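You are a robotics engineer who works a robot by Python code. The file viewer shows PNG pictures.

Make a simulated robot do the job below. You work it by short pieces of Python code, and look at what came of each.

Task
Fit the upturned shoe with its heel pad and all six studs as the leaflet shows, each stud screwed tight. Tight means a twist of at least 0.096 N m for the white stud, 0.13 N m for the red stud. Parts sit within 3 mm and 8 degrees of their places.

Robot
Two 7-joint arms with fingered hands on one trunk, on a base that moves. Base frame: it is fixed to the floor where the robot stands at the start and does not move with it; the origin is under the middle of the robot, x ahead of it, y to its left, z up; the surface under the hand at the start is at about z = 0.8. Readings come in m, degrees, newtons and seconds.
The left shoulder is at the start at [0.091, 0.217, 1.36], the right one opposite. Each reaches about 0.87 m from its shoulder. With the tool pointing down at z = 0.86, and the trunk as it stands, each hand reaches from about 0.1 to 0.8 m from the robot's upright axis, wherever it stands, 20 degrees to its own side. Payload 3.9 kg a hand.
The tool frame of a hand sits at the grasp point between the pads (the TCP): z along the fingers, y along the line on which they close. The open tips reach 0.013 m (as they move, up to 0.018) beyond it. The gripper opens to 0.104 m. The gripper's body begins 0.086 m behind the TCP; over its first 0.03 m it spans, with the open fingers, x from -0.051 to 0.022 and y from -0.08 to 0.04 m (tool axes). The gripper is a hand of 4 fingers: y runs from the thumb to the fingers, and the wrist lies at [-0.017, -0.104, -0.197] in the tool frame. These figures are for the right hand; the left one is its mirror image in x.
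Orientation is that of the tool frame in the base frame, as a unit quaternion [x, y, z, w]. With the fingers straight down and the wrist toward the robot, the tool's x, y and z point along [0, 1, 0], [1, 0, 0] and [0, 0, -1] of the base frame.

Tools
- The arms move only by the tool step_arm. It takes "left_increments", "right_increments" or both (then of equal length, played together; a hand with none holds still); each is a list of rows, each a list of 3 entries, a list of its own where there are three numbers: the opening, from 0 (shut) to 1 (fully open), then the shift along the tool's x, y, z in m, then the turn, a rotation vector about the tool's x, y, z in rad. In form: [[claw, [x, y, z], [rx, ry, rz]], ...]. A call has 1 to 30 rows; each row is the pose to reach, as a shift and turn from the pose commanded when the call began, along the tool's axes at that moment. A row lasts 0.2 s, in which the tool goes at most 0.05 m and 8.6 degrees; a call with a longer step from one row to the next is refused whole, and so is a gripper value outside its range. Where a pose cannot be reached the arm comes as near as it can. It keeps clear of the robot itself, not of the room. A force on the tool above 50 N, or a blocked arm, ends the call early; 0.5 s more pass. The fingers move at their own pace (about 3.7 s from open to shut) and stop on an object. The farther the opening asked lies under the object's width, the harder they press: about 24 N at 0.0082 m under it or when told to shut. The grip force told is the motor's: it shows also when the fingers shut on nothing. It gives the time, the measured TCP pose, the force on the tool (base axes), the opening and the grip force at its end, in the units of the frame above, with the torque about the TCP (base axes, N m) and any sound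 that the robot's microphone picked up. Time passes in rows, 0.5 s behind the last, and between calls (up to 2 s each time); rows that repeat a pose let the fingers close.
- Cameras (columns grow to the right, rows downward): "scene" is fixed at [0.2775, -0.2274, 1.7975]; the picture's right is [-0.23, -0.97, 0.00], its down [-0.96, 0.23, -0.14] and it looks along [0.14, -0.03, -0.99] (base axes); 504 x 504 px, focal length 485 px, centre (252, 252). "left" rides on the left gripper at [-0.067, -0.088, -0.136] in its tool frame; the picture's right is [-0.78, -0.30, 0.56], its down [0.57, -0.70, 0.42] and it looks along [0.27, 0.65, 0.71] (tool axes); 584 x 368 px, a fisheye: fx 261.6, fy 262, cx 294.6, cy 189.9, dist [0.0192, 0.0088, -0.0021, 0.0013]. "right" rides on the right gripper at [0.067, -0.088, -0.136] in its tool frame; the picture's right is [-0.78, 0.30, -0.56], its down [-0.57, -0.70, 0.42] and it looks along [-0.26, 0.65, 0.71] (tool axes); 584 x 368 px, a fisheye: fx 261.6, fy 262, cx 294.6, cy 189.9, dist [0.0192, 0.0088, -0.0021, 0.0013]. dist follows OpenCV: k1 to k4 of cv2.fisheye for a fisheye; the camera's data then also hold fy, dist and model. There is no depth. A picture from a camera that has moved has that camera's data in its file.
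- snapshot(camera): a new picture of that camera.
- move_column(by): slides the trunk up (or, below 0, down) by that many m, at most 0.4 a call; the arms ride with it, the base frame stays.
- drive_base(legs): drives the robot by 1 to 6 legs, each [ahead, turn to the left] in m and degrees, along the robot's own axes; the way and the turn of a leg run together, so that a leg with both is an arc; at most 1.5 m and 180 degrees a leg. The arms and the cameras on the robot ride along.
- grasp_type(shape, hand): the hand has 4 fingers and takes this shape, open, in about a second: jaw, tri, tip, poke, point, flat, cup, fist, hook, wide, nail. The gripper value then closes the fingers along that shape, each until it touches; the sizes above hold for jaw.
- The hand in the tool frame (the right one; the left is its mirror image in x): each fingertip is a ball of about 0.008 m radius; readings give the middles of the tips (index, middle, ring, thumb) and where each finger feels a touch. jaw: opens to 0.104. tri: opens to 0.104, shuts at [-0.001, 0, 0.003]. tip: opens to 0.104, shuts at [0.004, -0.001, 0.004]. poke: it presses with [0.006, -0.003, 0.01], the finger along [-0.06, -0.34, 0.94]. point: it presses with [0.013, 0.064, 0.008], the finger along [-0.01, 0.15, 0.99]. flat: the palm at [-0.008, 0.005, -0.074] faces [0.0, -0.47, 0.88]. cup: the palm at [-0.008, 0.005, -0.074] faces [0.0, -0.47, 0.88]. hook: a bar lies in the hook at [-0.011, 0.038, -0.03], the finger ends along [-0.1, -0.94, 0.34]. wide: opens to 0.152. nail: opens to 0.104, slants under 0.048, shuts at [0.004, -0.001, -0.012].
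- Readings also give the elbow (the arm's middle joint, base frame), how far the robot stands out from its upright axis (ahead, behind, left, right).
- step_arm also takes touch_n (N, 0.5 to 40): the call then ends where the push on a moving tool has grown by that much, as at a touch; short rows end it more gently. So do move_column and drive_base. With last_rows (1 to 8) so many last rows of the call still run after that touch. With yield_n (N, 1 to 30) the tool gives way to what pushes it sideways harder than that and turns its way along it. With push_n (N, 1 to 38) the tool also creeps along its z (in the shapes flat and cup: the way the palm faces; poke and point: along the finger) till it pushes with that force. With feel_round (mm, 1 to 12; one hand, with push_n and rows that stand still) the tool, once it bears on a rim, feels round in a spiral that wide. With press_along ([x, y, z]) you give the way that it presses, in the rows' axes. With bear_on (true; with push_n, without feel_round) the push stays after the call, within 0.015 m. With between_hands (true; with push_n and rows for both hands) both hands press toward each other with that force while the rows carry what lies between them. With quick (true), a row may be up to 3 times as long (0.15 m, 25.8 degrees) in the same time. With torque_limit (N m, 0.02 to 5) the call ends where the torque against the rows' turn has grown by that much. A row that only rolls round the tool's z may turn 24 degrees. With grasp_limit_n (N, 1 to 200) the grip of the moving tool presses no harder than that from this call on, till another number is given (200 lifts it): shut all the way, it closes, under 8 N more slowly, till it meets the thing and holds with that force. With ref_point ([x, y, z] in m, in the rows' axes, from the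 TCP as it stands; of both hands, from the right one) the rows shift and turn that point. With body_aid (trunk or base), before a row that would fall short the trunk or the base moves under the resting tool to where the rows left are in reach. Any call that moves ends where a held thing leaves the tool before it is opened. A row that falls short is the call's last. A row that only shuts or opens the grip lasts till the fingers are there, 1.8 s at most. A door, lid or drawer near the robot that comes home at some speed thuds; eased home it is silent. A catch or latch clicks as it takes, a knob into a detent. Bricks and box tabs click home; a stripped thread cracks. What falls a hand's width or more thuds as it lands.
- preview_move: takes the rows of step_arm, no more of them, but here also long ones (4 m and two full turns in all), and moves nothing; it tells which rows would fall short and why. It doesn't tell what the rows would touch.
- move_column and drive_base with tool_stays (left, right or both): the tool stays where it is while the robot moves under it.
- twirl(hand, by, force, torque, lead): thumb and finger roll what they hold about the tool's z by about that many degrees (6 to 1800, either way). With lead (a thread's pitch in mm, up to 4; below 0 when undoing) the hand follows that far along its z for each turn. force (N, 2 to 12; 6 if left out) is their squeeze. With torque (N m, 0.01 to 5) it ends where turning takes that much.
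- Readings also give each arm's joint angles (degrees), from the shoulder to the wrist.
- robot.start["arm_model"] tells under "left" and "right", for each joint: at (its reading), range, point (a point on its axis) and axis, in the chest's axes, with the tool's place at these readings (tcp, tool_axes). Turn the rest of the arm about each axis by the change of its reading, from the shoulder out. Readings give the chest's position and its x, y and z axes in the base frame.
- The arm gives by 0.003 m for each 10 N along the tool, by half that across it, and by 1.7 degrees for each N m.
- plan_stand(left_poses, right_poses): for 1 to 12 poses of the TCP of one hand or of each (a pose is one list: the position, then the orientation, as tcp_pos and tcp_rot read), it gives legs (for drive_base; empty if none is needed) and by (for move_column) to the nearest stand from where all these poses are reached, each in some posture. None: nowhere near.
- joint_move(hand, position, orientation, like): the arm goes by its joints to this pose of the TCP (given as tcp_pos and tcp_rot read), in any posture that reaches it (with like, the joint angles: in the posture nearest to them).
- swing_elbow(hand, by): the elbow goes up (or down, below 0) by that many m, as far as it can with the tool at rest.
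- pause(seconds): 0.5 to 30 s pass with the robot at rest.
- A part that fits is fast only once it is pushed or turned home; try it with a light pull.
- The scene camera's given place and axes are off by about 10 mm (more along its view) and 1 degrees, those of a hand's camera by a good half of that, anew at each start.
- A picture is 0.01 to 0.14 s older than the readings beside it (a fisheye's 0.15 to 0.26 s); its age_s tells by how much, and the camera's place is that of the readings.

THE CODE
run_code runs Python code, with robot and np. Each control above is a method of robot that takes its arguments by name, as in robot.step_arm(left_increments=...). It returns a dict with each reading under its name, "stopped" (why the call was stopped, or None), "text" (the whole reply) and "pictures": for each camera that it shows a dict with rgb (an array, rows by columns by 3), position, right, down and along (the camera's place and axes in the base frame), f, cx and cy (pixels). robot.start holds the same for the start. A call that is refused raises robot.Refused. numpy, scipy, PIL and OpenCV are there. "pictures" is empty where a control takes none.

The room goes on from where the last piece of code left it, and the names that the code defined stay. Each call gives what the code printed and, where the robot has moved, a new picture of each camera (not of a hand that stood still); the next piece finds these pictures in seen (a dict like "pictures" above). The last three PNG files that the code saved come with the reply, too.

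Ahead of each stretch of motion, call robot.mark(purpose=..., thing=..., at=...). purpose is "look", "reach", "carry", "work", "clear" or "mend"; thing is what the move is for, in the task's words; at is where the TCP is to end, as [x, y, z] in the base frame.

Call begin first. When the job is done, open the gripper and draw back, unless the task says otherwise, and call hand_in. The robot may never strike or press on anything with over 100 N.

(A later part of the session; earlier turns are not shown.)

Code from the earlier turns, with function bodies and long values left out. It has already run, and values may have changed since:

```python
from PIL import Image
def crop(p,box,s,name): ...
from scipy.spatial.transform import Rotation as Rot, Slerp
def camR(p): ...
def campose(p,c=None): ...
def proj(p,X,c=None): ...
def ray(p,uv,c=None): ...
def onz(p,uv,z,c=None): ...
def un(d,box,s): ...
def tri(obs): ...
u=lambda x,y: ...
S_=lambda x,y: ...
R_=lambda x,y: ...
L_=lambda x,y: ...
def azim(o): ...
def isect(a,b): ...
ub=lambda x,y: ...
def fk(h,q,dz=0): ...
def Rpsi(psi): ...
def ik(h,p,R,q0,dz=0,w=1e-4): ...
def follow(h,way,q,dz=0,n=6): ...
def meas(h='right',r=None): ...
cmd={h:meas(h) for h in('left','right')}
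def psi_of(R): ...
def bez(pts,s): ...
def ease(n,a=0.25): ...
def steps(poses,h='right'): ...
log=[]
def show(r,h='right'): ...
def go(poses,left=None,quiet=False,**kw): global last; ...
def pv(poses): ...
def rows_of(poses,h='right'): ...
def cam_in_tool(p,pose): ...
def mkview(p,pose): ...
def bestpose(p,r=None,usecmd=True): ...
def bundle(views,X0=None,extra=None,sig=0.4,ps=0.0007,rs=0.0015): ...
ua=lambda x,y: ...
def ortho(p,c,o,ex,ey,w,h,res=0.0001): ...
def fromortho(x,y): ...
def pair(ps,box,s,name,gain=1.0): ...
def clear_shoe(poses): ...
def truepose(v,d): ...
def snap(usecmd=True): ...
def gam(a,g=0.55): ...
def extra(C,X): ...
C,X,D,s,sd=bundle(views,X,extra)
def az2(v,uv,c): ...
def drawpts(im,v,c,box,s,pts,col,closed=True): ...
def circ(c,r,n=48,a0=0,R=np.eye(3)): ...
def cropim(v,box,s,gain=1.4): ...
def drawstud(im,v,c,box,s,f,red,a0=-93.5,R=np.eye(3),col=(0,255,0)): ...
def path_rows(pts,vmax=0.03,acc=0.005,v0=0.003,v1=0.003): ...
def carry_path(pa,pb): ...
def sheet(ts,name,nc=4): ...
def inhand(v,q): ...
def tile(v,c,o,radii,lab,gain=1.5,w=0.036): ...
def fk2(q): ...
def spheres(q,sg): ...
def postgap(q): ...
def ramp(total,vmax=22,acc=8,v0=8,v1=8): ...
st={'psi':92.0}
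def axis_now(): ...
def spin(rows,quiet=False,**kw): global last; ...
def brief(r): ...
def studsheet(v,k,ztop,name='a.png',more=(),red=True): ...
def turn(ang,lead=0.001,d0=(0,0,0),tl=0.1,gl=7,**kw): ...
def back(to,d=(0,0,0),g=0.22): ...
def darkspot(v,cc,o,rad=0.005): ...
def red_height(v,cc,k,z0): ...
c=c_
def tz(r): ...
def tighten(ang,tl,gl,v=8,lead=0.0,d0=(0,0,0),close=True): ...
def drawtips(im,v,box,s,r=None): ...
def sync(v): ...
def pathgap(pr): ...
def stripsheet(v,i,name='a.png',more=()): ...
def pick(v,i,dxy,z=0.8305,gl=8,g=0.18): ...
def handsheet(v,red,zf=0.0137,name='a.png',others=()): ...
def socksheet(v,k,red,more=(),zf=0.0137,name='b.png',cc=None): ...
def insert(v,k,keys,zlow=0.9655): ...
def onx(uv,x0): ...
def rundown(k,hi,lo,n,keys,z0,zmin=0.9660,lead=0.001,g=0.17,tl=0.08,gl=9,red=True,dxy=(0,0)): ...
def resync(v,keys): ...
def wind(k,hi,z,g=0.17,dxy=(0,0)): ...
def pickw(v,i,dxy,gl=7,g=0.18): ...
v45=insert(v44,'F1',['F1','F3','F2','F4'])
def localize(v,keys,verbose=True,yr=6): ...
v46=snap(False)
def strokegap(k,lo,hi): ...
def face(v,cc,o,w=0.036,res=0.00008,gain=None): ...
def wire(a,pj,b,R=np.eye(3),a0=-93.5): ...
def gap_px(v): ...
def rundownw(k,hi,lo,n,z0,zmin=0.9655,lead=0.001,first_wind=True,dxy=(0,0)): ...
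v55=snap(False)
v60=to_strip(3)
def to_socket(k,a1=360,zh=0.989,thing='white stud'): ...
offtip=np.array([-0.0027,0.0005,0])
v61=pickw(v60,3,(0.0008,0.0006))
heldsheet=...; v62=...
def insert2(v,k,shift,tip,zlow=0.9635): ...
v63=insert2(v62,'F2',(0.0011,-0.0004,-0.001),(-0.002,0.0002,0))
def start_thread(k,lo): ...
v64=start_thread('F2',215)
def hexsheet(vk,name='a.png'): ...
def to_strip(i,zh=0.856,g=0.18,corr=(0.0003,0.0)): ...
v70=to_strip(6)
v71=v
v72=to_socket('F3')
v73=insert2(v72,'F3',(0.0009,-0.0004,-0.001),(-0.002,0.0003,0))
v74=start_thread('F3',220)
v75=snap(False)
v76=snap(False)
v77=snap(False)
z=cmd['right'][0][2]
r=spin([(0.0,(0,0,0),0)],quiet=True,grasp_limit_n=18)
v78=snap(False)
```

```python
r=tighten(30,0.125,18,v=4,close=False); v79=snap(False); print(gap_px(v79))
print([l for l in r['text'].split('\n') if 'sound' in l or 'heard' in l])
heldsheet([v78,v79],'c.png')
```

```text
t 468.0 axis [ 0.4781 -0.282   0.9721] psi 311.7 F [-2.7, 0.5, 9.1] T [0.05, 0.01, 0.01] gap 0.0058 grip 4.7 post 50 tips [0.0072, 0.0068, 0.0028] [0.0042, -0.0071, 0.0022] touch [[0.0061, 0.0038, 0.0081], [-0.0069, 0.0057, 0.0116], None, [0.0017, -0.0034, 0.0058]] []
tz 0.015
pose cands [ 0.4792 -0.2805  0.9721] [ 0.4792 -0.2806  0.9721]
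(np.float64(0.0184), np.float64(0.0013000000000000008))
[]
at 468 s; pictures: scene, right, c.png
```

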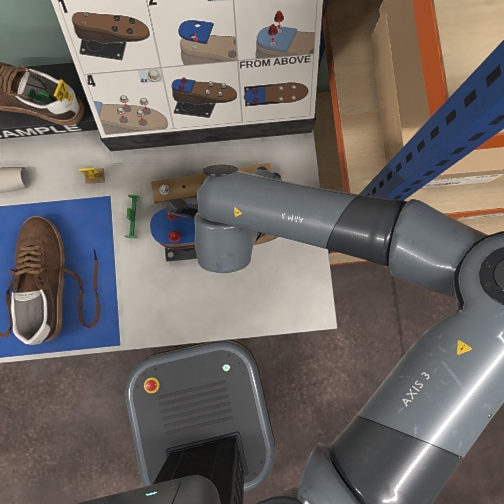

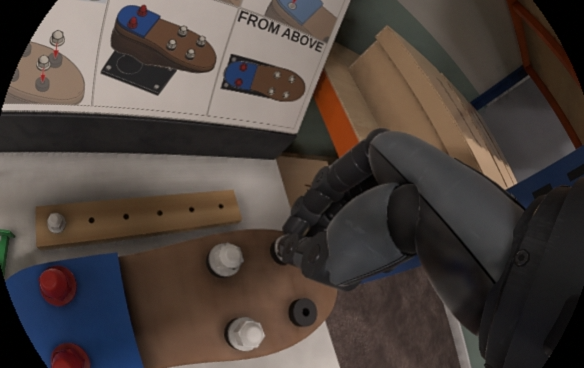

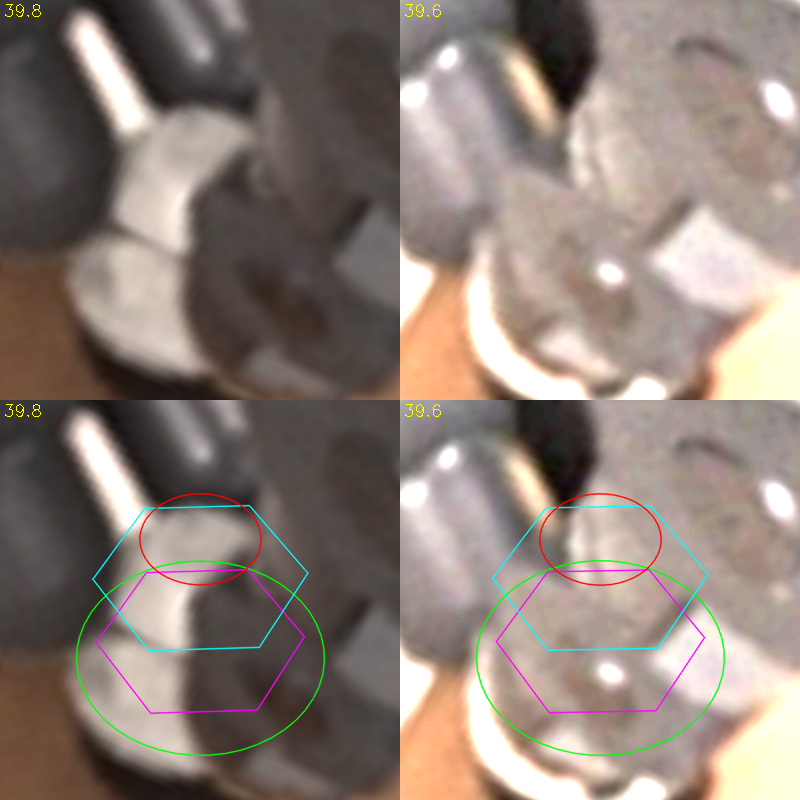

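```python
robot.mark(purpose='mend',thing='white stud',at=[float(X['F3'][0]),float(X['F3'][1]),0.966])
r=wind('F3',340,0.9652,g=0.26,dxy=(0.0008,0.0004)); v80=snap(False)
robot.mark(purpose='work',thing='white stud',at=[float(X['F3'][0]),float(X['F3'][1]),0.966])
r=spin([(0.0,(0,0,0),0)],quiet=True,grasp_limit_n=20); v81=snap(False); print(gap_px(v81))
heldsheet([v55,v80,v81],'c.png')
```

```text
t 471.2 axis [ 0.4806 -0.2819  0.9656] psi 339.7 F [0.4, 0.5, -0.2] T [0.0, 0.03, -0.01] gap 0.0277 grip 0.0 post 61 tips [0.0094, 0.0206, 0.0036] [0.0004, -0.0218, 0.0046] touch None []
pose cands [ 0.4808 -0.2801  0.9656] [ 0.4795 -0.2798  0.9669]
t 472.9 axis [ 0.4802 -0.282   0.9657] psi 339.6 F [0.1, 0.0, 0.7] T [-0.09, -0.04, 0.02] gap 0.0089 grip 13.8 post 61 tips [0.0082, 0.0089, 0.0034] [0.0003, -0.0134, 0.0022] touch [[0.0026, 0.007, 0.0037], [-0.007, 0.009, 0.0105], None, [0.0, -0.0074, 0.0038]] []
pose cands [ 0.4805 -0.2802  0.9657] [ 0.4792 -0.2799  0.967 ]
(np.float64(0.0117), np.float64(0.0010000000000000009))
at 473 s; pictures: scene, right, c.png
```

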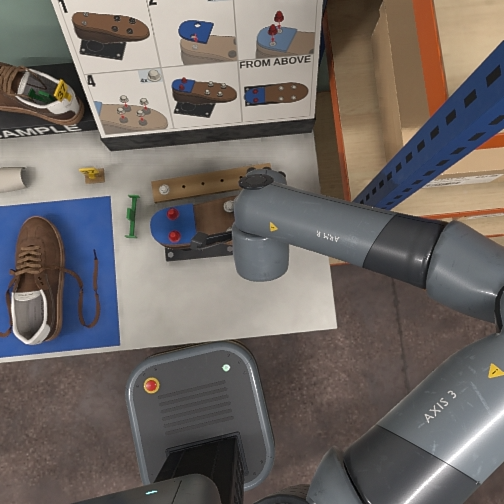

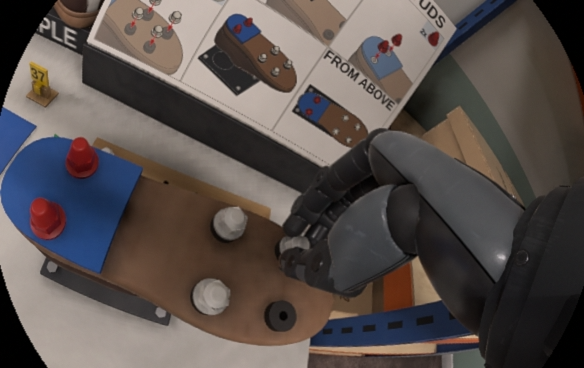

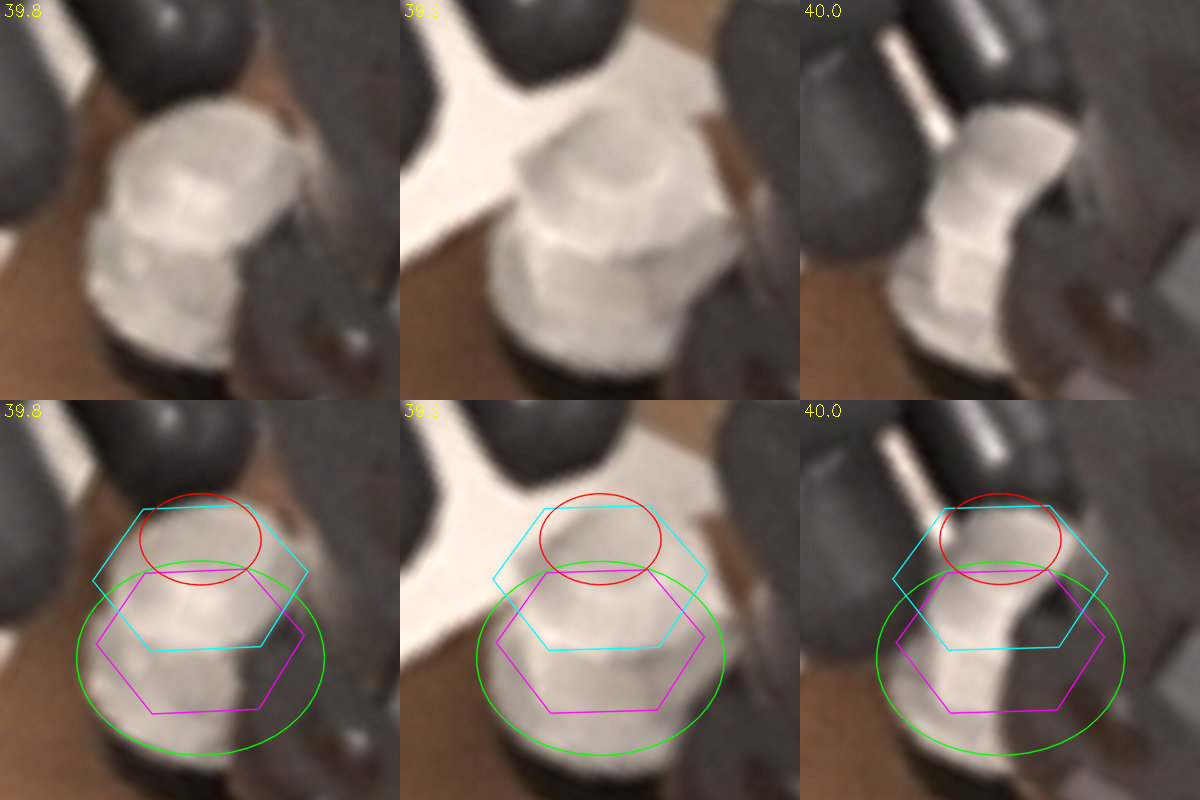

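```python
r=tighten(16,0.125,20,v=4,close=True); v82=snap(False); print(gap_px(v82))
heldsheet([v81,v82],'c.png')
```

```text
t 474.2 axis [ 0.4797 -0.2805  0.9649] psi 323.9 F [1.3, 2.6, -0.3] T [-0.07, -0.08, 0.14] gap 0.008 grip 19.9 post 53 tips [0.0073, 0.0077, 0.0031] [-0.0033, -0.0131, 0.0016] touch [[0.0032, 0.006, 0.0027], [-0.0072, 0.0102, 0.0112], None, [-0.0023, -0.0074, 0.0022]] []
tz 0.140
pose cands [ 0.4804 -0.2788  0.9649] [ 0.4807 -0.2784  0.9652]
(np.float64(0.010100000000000001), np.float64(0.0004999999999999987))
at 474 s; pictures: scene, right, c.png
```

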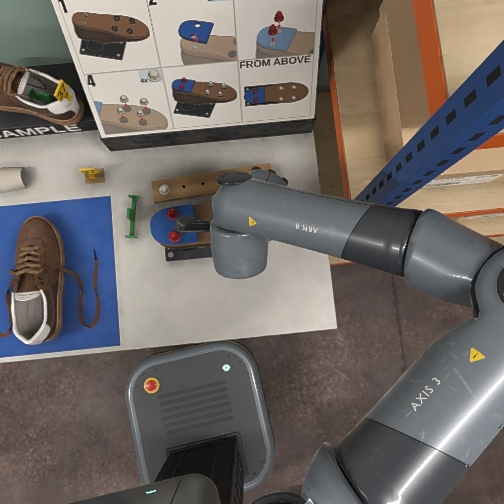

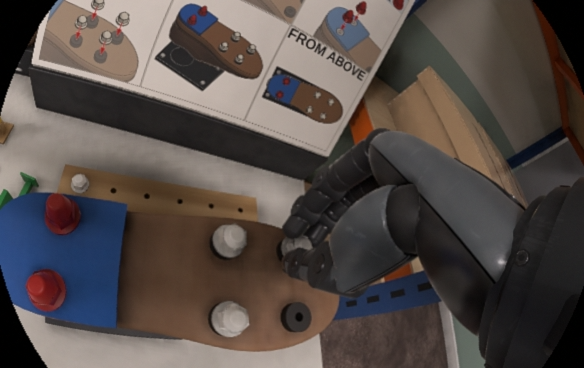

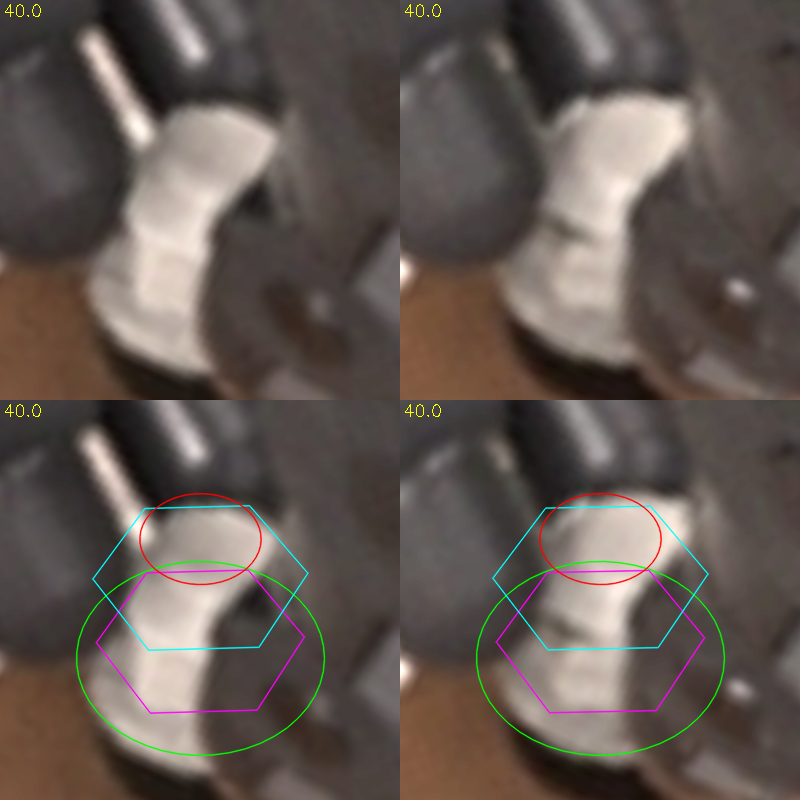

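```python
r=tighten(7,0.05,22,v=4,close=False); v83=snap(False); print(gap_px(v83))
print(r['text'][-300:])
heldsheet([v82,v83],'c.png')
```

```text
t 475.1 axis [ 0.4811 -0.2813  0.9657] psi 316.7 F [3.7, 4.0, -0.8] T [-0.14, -0.09, 0.09] gap 0.0066 grip 21.8 post 50 tips [0.0073, 0.007, 0.0038] [0.0028, -0.0113, 0.0018] touch [[0.0018, 0.0049, 0.003], [-0.0072, 0.0098, 0.0122], None, [-0.0011, -0.0068, 0.0021]] []
tz 0.088
pose cands [ 0.482  -0.2797  0.9657] [ 0.4809 -0.2794  0.9657]
(np.float64(0.0131), np.float64(-0.0036000000000000008))
 turn about the tool's z of: [280.0, -70.0]
trunk travel left (down, up): [-0.795, 0.145]
robot x, y, heading: [-0.0034, 0.0011, 0.0]
stands out: [0.551, 0.235, 0.569, 0.534]
chest position: [0.0014, 0.0005, 1.3437]
chest axes: [[1.0, 0.0005, -0.0009], [-0.0005, 1.0, -0.0008], [0.0009, 0.0008, 1.0]]
at 475 s; pictures: scene, right, c.png
```

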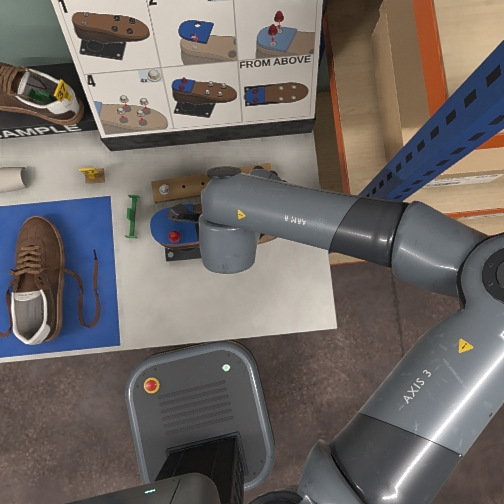

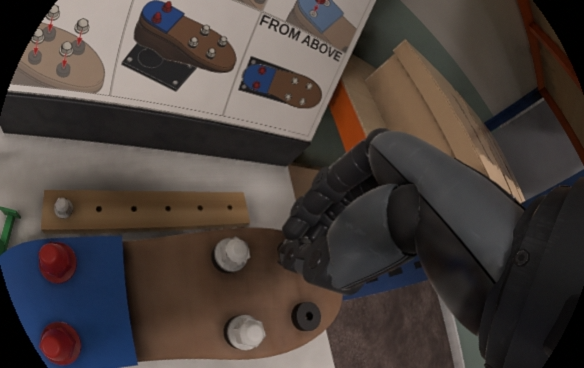

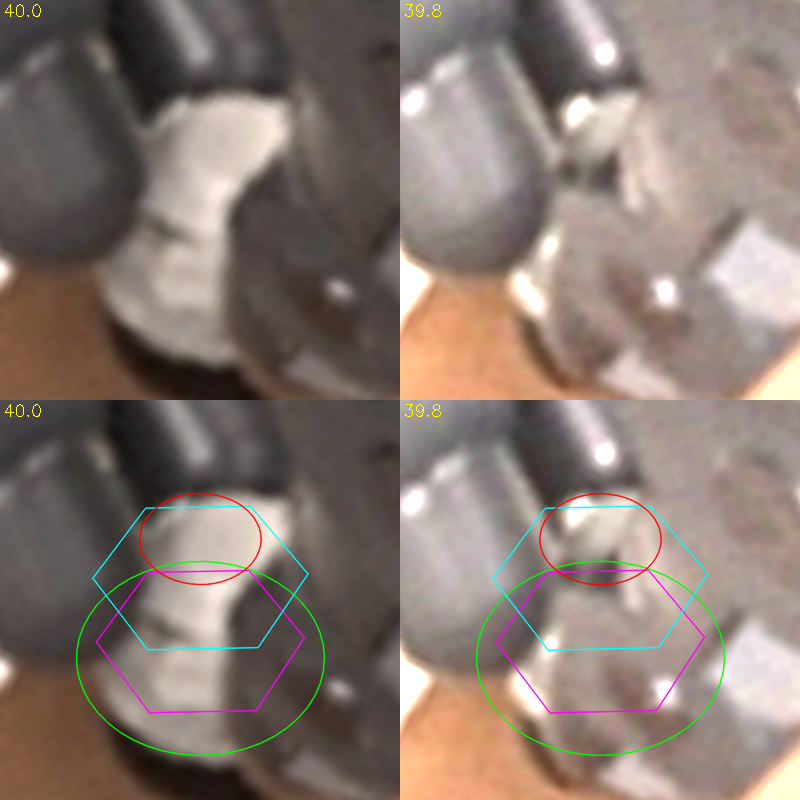

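```python
for v in [v77,v78,v79,v80,v81,v82,v83]: print(v['pose'][1][:2,2])
cc=resync(v83,['F4','S2h','S3h','S4h','S5h','S6h'])
p,R=cmd['right']; tl_=np.mean([v['pose'][1][:2,2] for v in [v78,v80,v81,v82]],0)
zax=np.r_[tl_,-1]; zax/=np.linalg.norm(zax); rv=np.cross([0,0,-1.],zax)
cmd['right']=(p-[0.0005,0.0006,0],Rot.from_rotvec(rv).as_matrix()@Rpsi(st['psi']))
v84=to_strip(1)
stripsheet(v84,1,more=(2,))
```

```text
[ 0.0123 -0.0091]
[ 0.011  -0.0079]
[ 0.0169 -0.0091]
[ 0.0118 -0.0095]
[ 0.0142 -0.0099]
[ 0.0178 -0.0112]
[ 0.0124 -0.0117]
loc shift mm [ 0.9025  0.6223 -1.6451] rot deg [-0.097  -0.0617  0.3868] res px 0.38
resync [ 0.4824 -0.2789  0.9653] 316.66129807402893 tilt [ 0.0124 -0.0117]
shoe gap 0.03278943380520756 post gap 0.04215594117213377 (np.float64(0.028973243413311024), np.float64(5.5826622592536355)) every row is in reach
t 480.2 axis [ 0.5778 -0.112   0.8557] psi 271.7 F [0.3, 0.1, 0.7] T [0.01, 0.02, 0.01] gap 0.0191 grip 0.1 post 192 tips [0.008, 0.0176, 0.0044] [0.0002, -0.0179, 0.0028] touch None []
pose cands [ 0.5796 -0.1115  0.8557] [ 0.581  -0.1118  0.8566] [ 0.582  -0.1113  0.856 ]
at 480 s; pictures: scene, right, a.png
```

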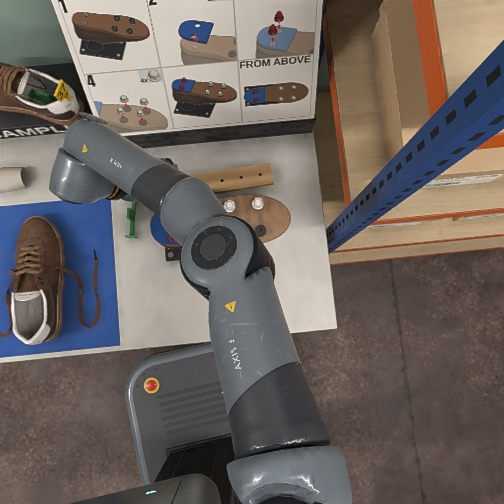

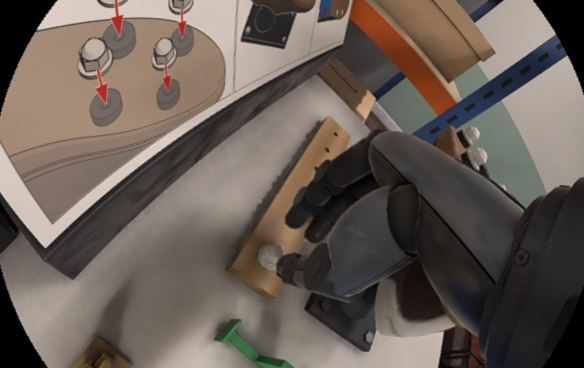

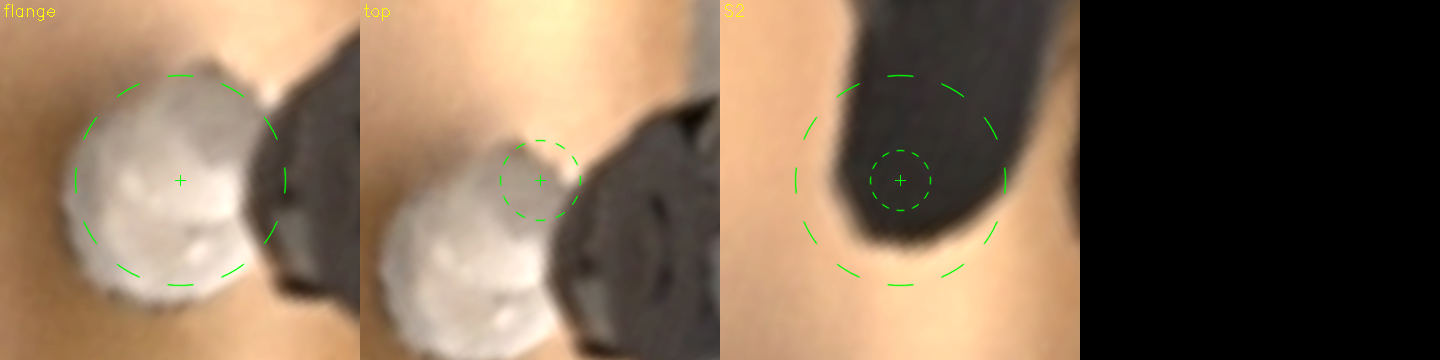

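```python
print(v84['pose'],meas()[1][:2,2])
ts=[]
for v,i in [(v60,3),(v70,6),(v84,1)]:
    f=X['S%df'%i]; ts+=[tile(v,c,f-[0,0,.002],[.0105],'flange',2.2)]
for v,i in [(v60,3),(v70,6),(v84,1)]:
    ts+=[tile(v,c,X['S%df'%i]+[0,0,(X['S%dt'%i]-X['S%df'%i])[2]],[.004],'top',2.2)]; print(X['S%df'%i],X['S%dt'%i])
sheet(ts,'a.png',3)
cc,x=localize(v84,['S5h','S6h'],yr=1)
```

```text
(array([ 0.5809, -0.1115,  0.8561]), array([[ 0.9995,  0.0297, -0.0048],
       [ 0.0297, -0.9996,  0.0028],
       [-0.0048, -0.003 , -1.    ]])) [-0.0041  0.0039]
[ 0.5751 -0.1917  0.819 ] [ 0.5751 -0.1917  0.8307]
[ 0.5679 -0.3112  0.819 ] [ 0.5679 -0.3112  0.8307]
[ 0.5799 -0.1118  0.8189] [ 0.58   -0.1118  0.8307]
loc shift mm [ 0.0421 -0.8623  2.4649] rot deg [-0.05    0.0029  0.0594] res px 0.06
at 480 s; pictures: a.png
```

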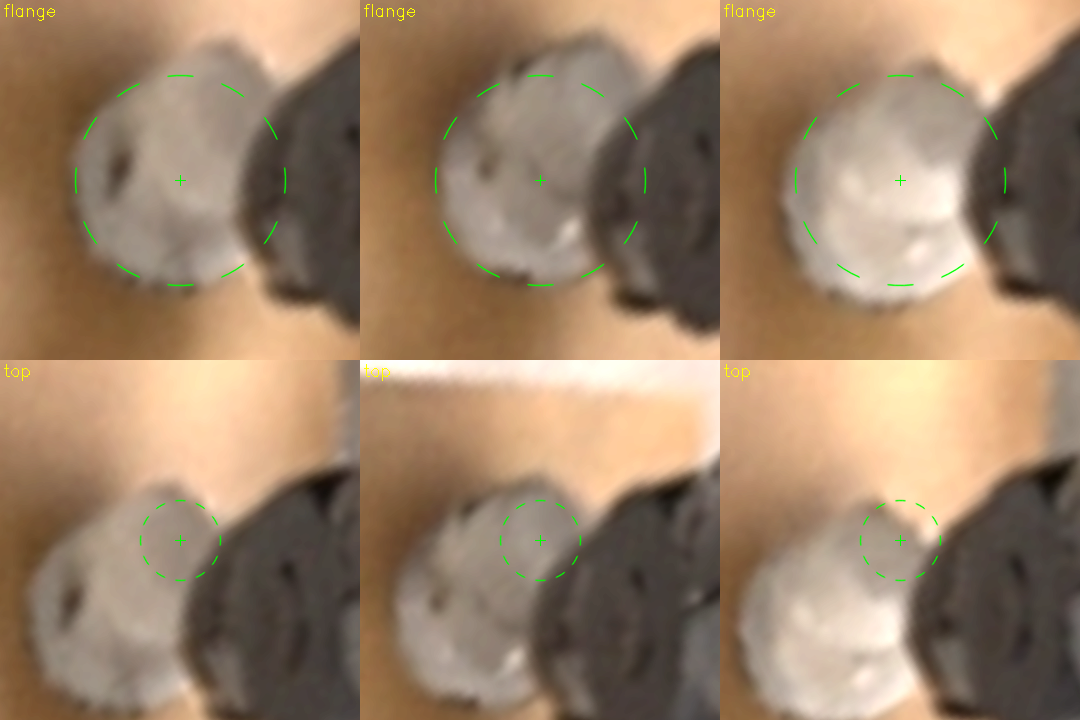

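```python
v85=pickw(v84,1,(0.0010,0.0016))
heldsheet([v61,v71,v85],'c.png')
```

```text
t 482.9 axis [ 0.581  -0.1098  0.8287] psi 271.7 F [-0.5, 0.6, 1.2] T [0.01, 0.02, -0.01] gap 0.0195 grip 0.1 post 220 tips [0.008, 0.0176, 0.0044] [0.0002, -0.0179, 0.0028] touch [None, None, None, [0.0042, -0.0215, 0.0123]] ["stopped in row 10 (right hand): the force on the tool changed by as much as was asked; the commanded pose now lies on the row's line, as far along as the tool got"]
t 484.4 axis [ 0.5809 -0.11    0.8291] psi 271.7 F [-1.3, -0.3, 1.9] T [-0.04, 0.02, -0.02] gap 0.0083 grip 7.4 post 220 tips [0.0071, 0.0108, 0.0037] [0.0001, -0.0138, 0.0035] touch [[0.0052, 0.0061, 0.0038], [-0.0063, 0.0096, 0.0121], None, [-0.0004, -0.0078, 0.0021]] []
pose cands [ 0.5827 -0.1095  0.8291] [ 0.5825 -0.1093  0.8303] [ 0.5827 -0.1097  0.8284]
at 484 s; pictures: scene, right, c.png
```

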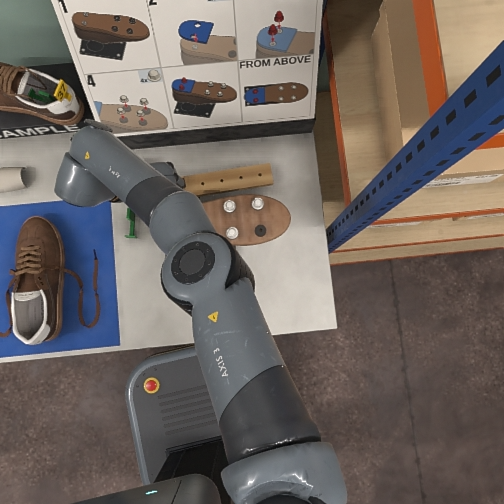

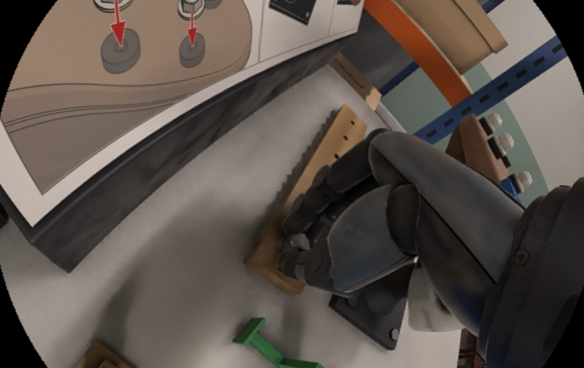

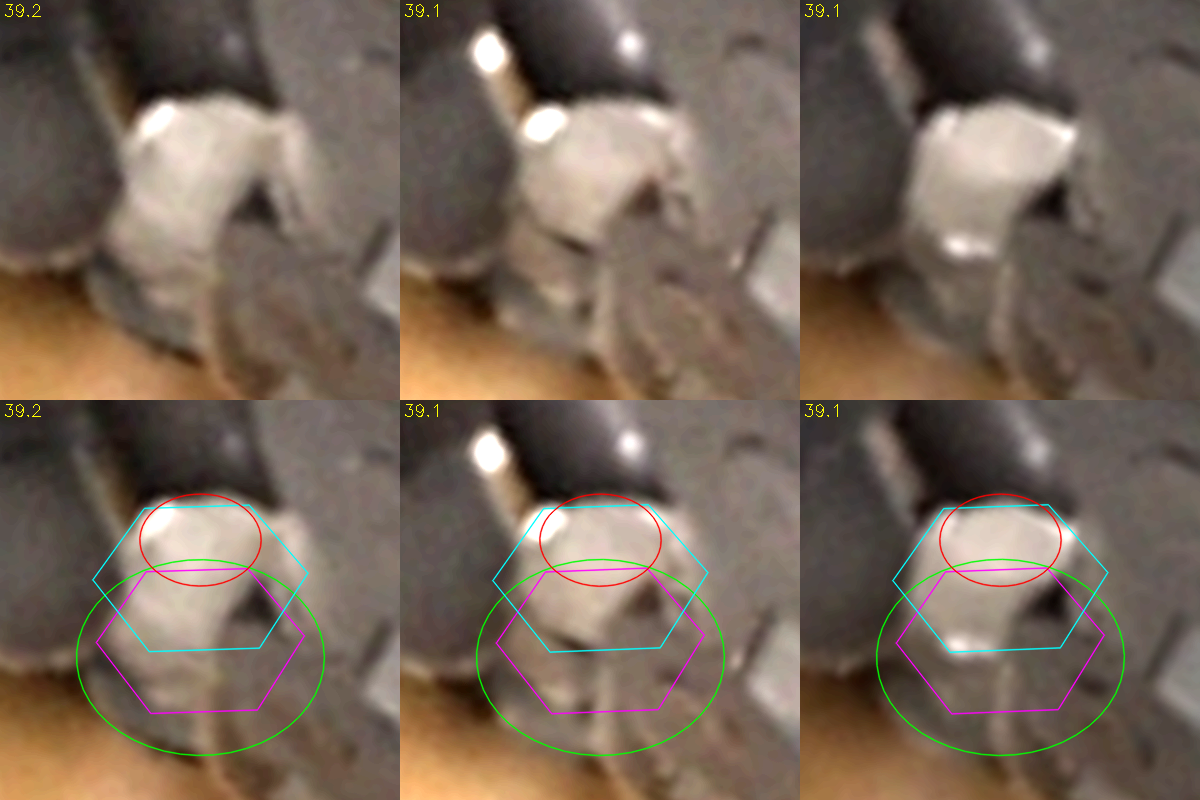

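```python
pa=cmd['right'][0]; tgt=X['F4']-Rpsi(360)@offtip; pb=np.array([tgt[0],tgt[1],0.9905])
pts,s_=path_rows(carry_path(pa,pb),vmax=0.03)
for p in pts: print(p, [round(float(np.linalg.norm(p[:2]-X[k][:2])),3) for k in ['H1','H2','F1','F2','F3']])
```

```text
[ 0.5826 -0.1095  0.8322] [0.091, 0.129, 0.157, 0.186, 0.202]
[ 0.5826 -0.1095  0.8401] [0.091, 0.129, 0.157, 0.186, 0.202]
[ 0.5826 -0.1095  0.8528] [0.091, 0.129, 0.157, 0.186, 0.202]
[ 0.5826 -0.1095  0.8704] [0.091, 0.129, 0.157, 0.186, 0.202]
[ 0.5826 -0.1096  0.893 ] [0.091, 0.129, 0.157, 0.186, 0.202]
[ 0.5806 -0.1123  0.9202] [0.088, 0.127, 0.154, 0.183, 0.198]
[ 0.574  -0.1206  0.9475] [0.08, 0.119, 0.143, 0.172, 0.188]
[ 0.5625 -0.1347  0.9705] [0.068, 0.108, 0.125, 0.155, 0.17]
[ 0.5472 -0.1527  0.9879] [0.057, 0.096, 0.101, 0.132, 0.147]
[ 0.5295 -0.1729  0.9999] [0.054, 0.088, 0.074, 0.106, 0.121]
[ 0.5104 -0.1938  1.0075] [0.063, 0.087, 0.046, 0.079, 0.094]
[ 0.4904 -0.215   1.0114] [0.083, 0.095, 0.018, 0.054, 0.068]
[ 0.4712 -0.2347  1.0119] [0.105, 0.109, 0.014, 0.034, 0.049]
[ 0.4553 -0.2505  1.0097] [0.124, 0.123, 0.035, 0.029, 0.04]
[ 0.443  -0.2624  1.0054] [0.14, 0.136, 0.052, 0.036, 0.041]
[ 0.4348 -0.2701  0.9996] [0.15, 0.144, 0.063, 0.043, 0.046]
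[ 0.4314 -0.2732  0.9934] [0.154, 0.148, 0.067, 0.047, 0.049]
[ 0.4311 -0.2735  0.9905] [0.155, 0.148, 0.068, 0.047, 0.049]
at 484 s; pictures: none, as the robot has not moved
```

```python
v86=to_socket('F4')
print(v86['pose'])
socksheet(v86,'F4',False,more=('F2',),zf=0.0112)
heldsheet([v62,v72,v86])
```

```text
20 shoe gap 0.012 post gap 0.04780336050314031 every row is in reach
t 488.8 axis [ 0.432  -0.2764  0.9872] psi 359.8 F [-0.5, -0.2, -0.3] T [-0.01, -0.02, 0.03] gap 0.0078 grip 6.4 post 87 tips [0.0071, 0.0108, 0.0037] [0.0004, -0.0149, 0.0033] touch [[0.0046, 0.0058, 0.0033], [-0.008, 0.0047, 0.0051], None, [-0.0008, -0.0081, 0.0028]] []
pose cands [ 0.4316 -0.2746  0.9872] [ 0.4304 -0.2742  0.9875] [ 0.4311 -0.2735  0.989 ]
(array([ 0.431 , -0.2741,  0.9879]), array([[ 0.0039,  1.    , -0.0021],
       [ 1.    , -0.0039,  0.0034],
       [ 0.0034, -0.0022, -1.    ]]))
at 489 s; pictures: scene, right, b.png, a.png
```

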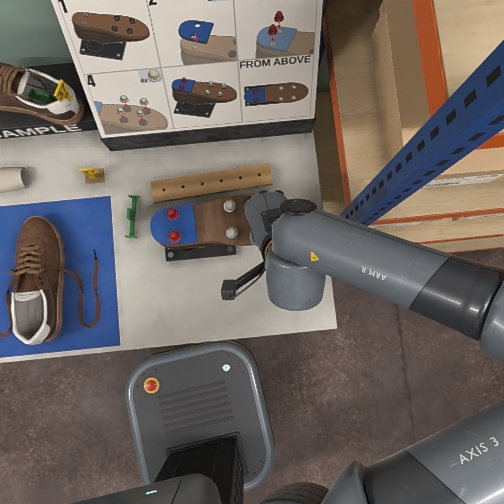

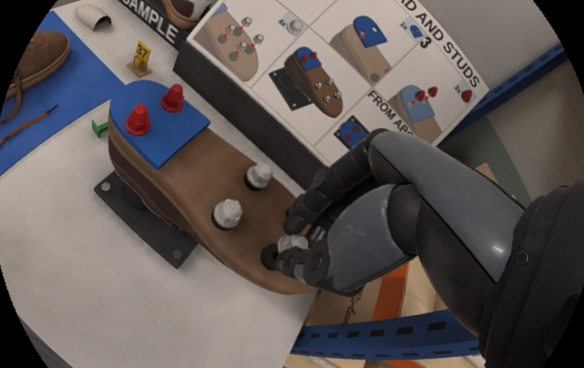

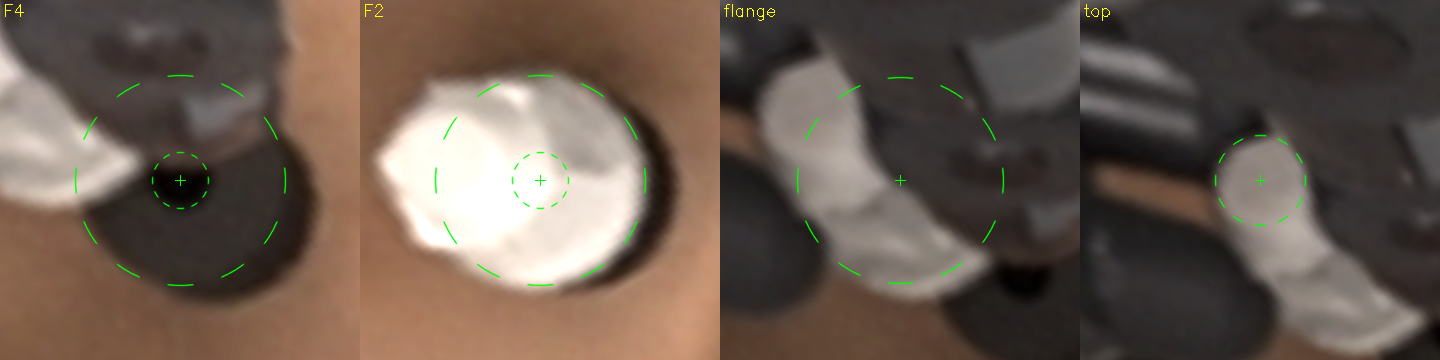

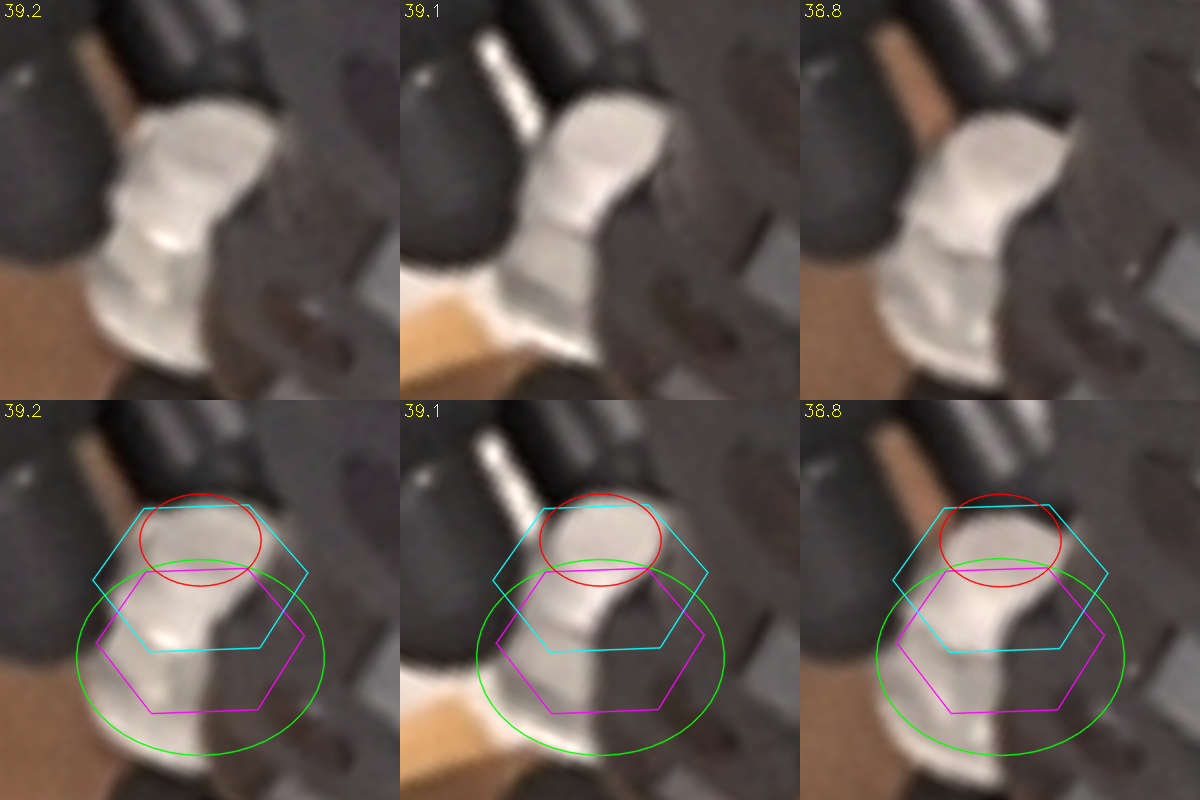

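```python
v87=insert2(v86,'F4',(0.0003,0.0,-0.001),(-0.0011,-0.0002,0))
print(gap_px(v87))
heldsheet([v63,v45,v87],'c.png')
for lo,hi in [(215,392),(215,395)]: print(lo,hi,strokegap('F4',lo,hi))
```

```text
correction mm [ 0.4205 -1.0365]
t 491.2 axis [ 0.4325 -0.2772  0.97  ] psi 359.7 F [0.1, 0.3, -0.1] T [0.01, -0.04, 0.0] gap 0.0074 grip 6.8 post 86 tips [0.0077, 0.0113, 0.0029] [0.0004, -0.0149, 0.0033] touch [[0.0054, 0.0044, 0.003], [-0.0069, 0.0065, 0.0074], None, [-0.0016, -0.0082, 0.0042]] ["stopped in row 9 (right hand): the force on the tool changed by as much as was asked; the commanded pose now lies on the row's line, as far along as the tool got"]
pose cands [ 0.4321 -0.2754  0.97  ] [ 0.4306 -0.2734  0.9712]
(np.float64(0.013900000000000001), np.float64(0.0053999999999999986))
215 392 0.027875537561988933
215 395 0.02771580158421086
at 491 s; pictures: scene, right, c.png
```

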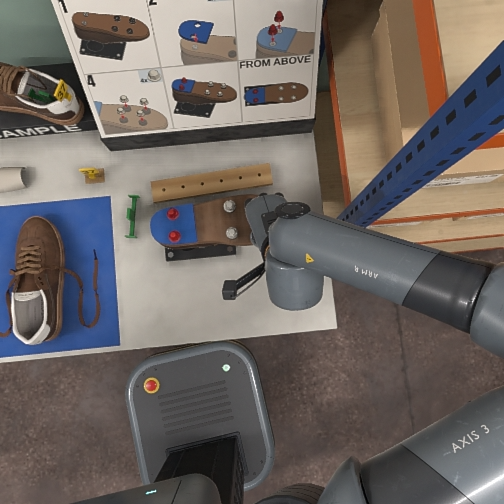

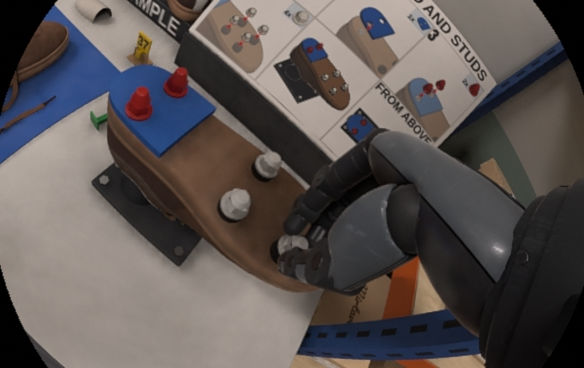

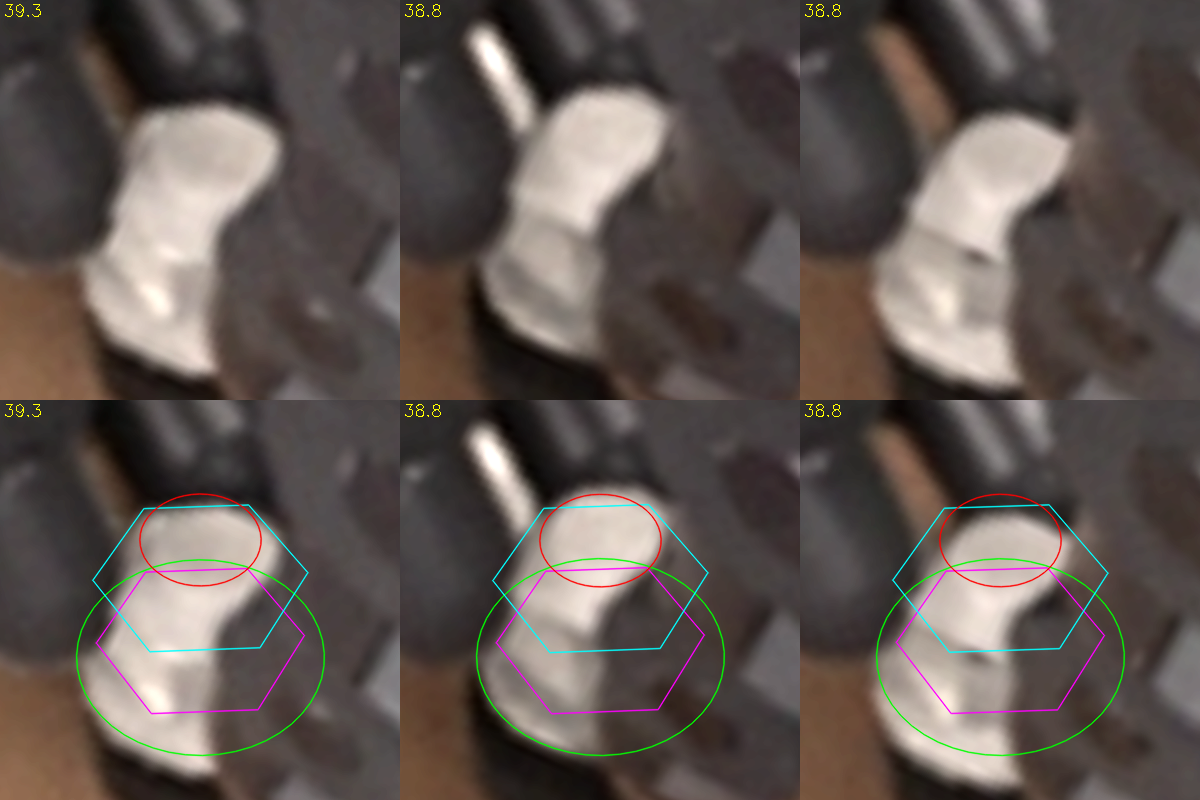

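```python
for v in [v45,v46,v63,v73,v87]: print(v['pose'][0][2],gap_px(v))
Image.fromarray(np.hstack([cropim(v,(262,226,312,276),7,2.0) for v in [v45,v46,v73,v87]])).save('a.png')
socksheet(v87,'F4',False,more=('F2',),zf=0.0135)
```

```text
0.9717203694056344 (np.float64(0.0103), np.float64(-0.0031000000000000003))
0.9699163432566862 (np.float64(0.0097), np.float64(0.0052000000000000015))
0.9683747248816144 (np.float64(0.0119), np.float64(0.004499999999999999))
0.9686382169483352 (np.float64(0.0117), np.float64(0.004800000000000002))
0.970577182799566 (np.float64(0.013900000000000001), np.float64(0.0053999999999999986))
at 491 s; pictures: a.png, b.png
```

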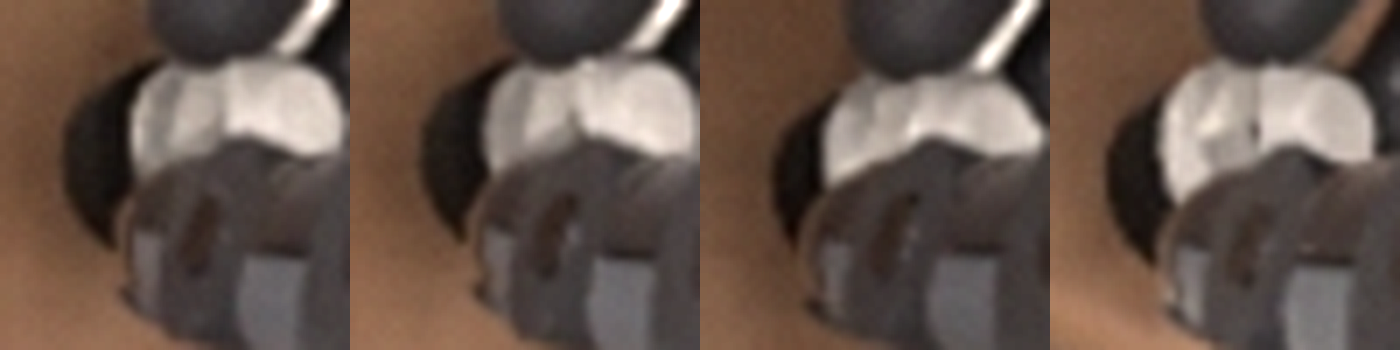

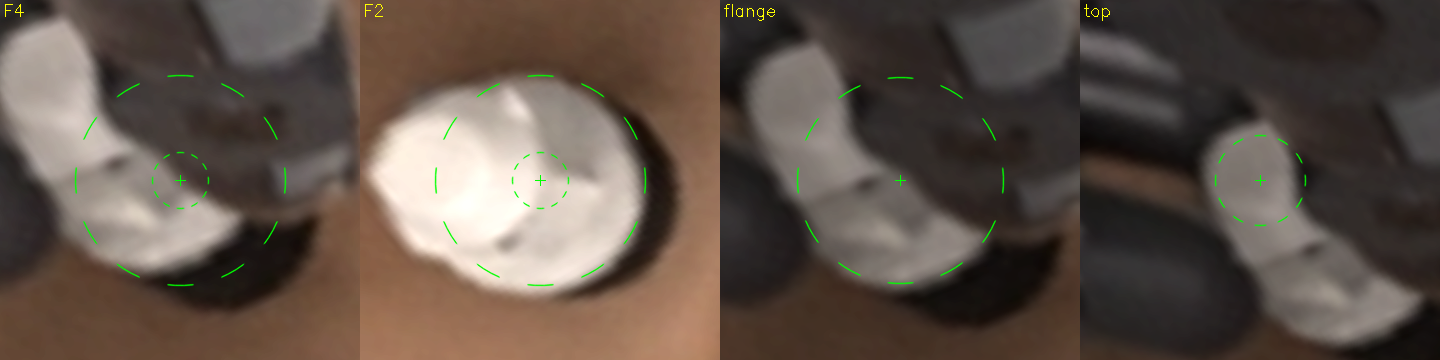

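```python
v88=start_thread('F4',218)
heldsheet([v64,v74,v88],'c.png')
Image.fromarray(np.hstack([cropim(v,(262,226,312,276),7,2.0) for v in [v64,v74,v88]])).save('a.png')
```

```text
t 494.0 axis [ 0.4303 -0.2766  0.97  ] psi 217.8 F [-0.1, -1.2, 3.1] T [-0.02, 0.03, 0.03] gap 0.009 grip 8.8 post 33 tips [0.0077, 0.0113, 0.0029] [-0.0003, -0.0136, 0.0027] touch [[0.0049, 0.0064, 0.0041], [-0.0071, 0.006, 0.0086], None, [-0.001, -0.0077, 0.0034]] []
pose cands [ 0.4317 -0.2778  0.97  ] [ 0.4328 -0.2766  0.969 ]
(np.float64(0.0137), np.float64(0.0055))
at 494 s; pictures: scene, right, c.png, a.png
```

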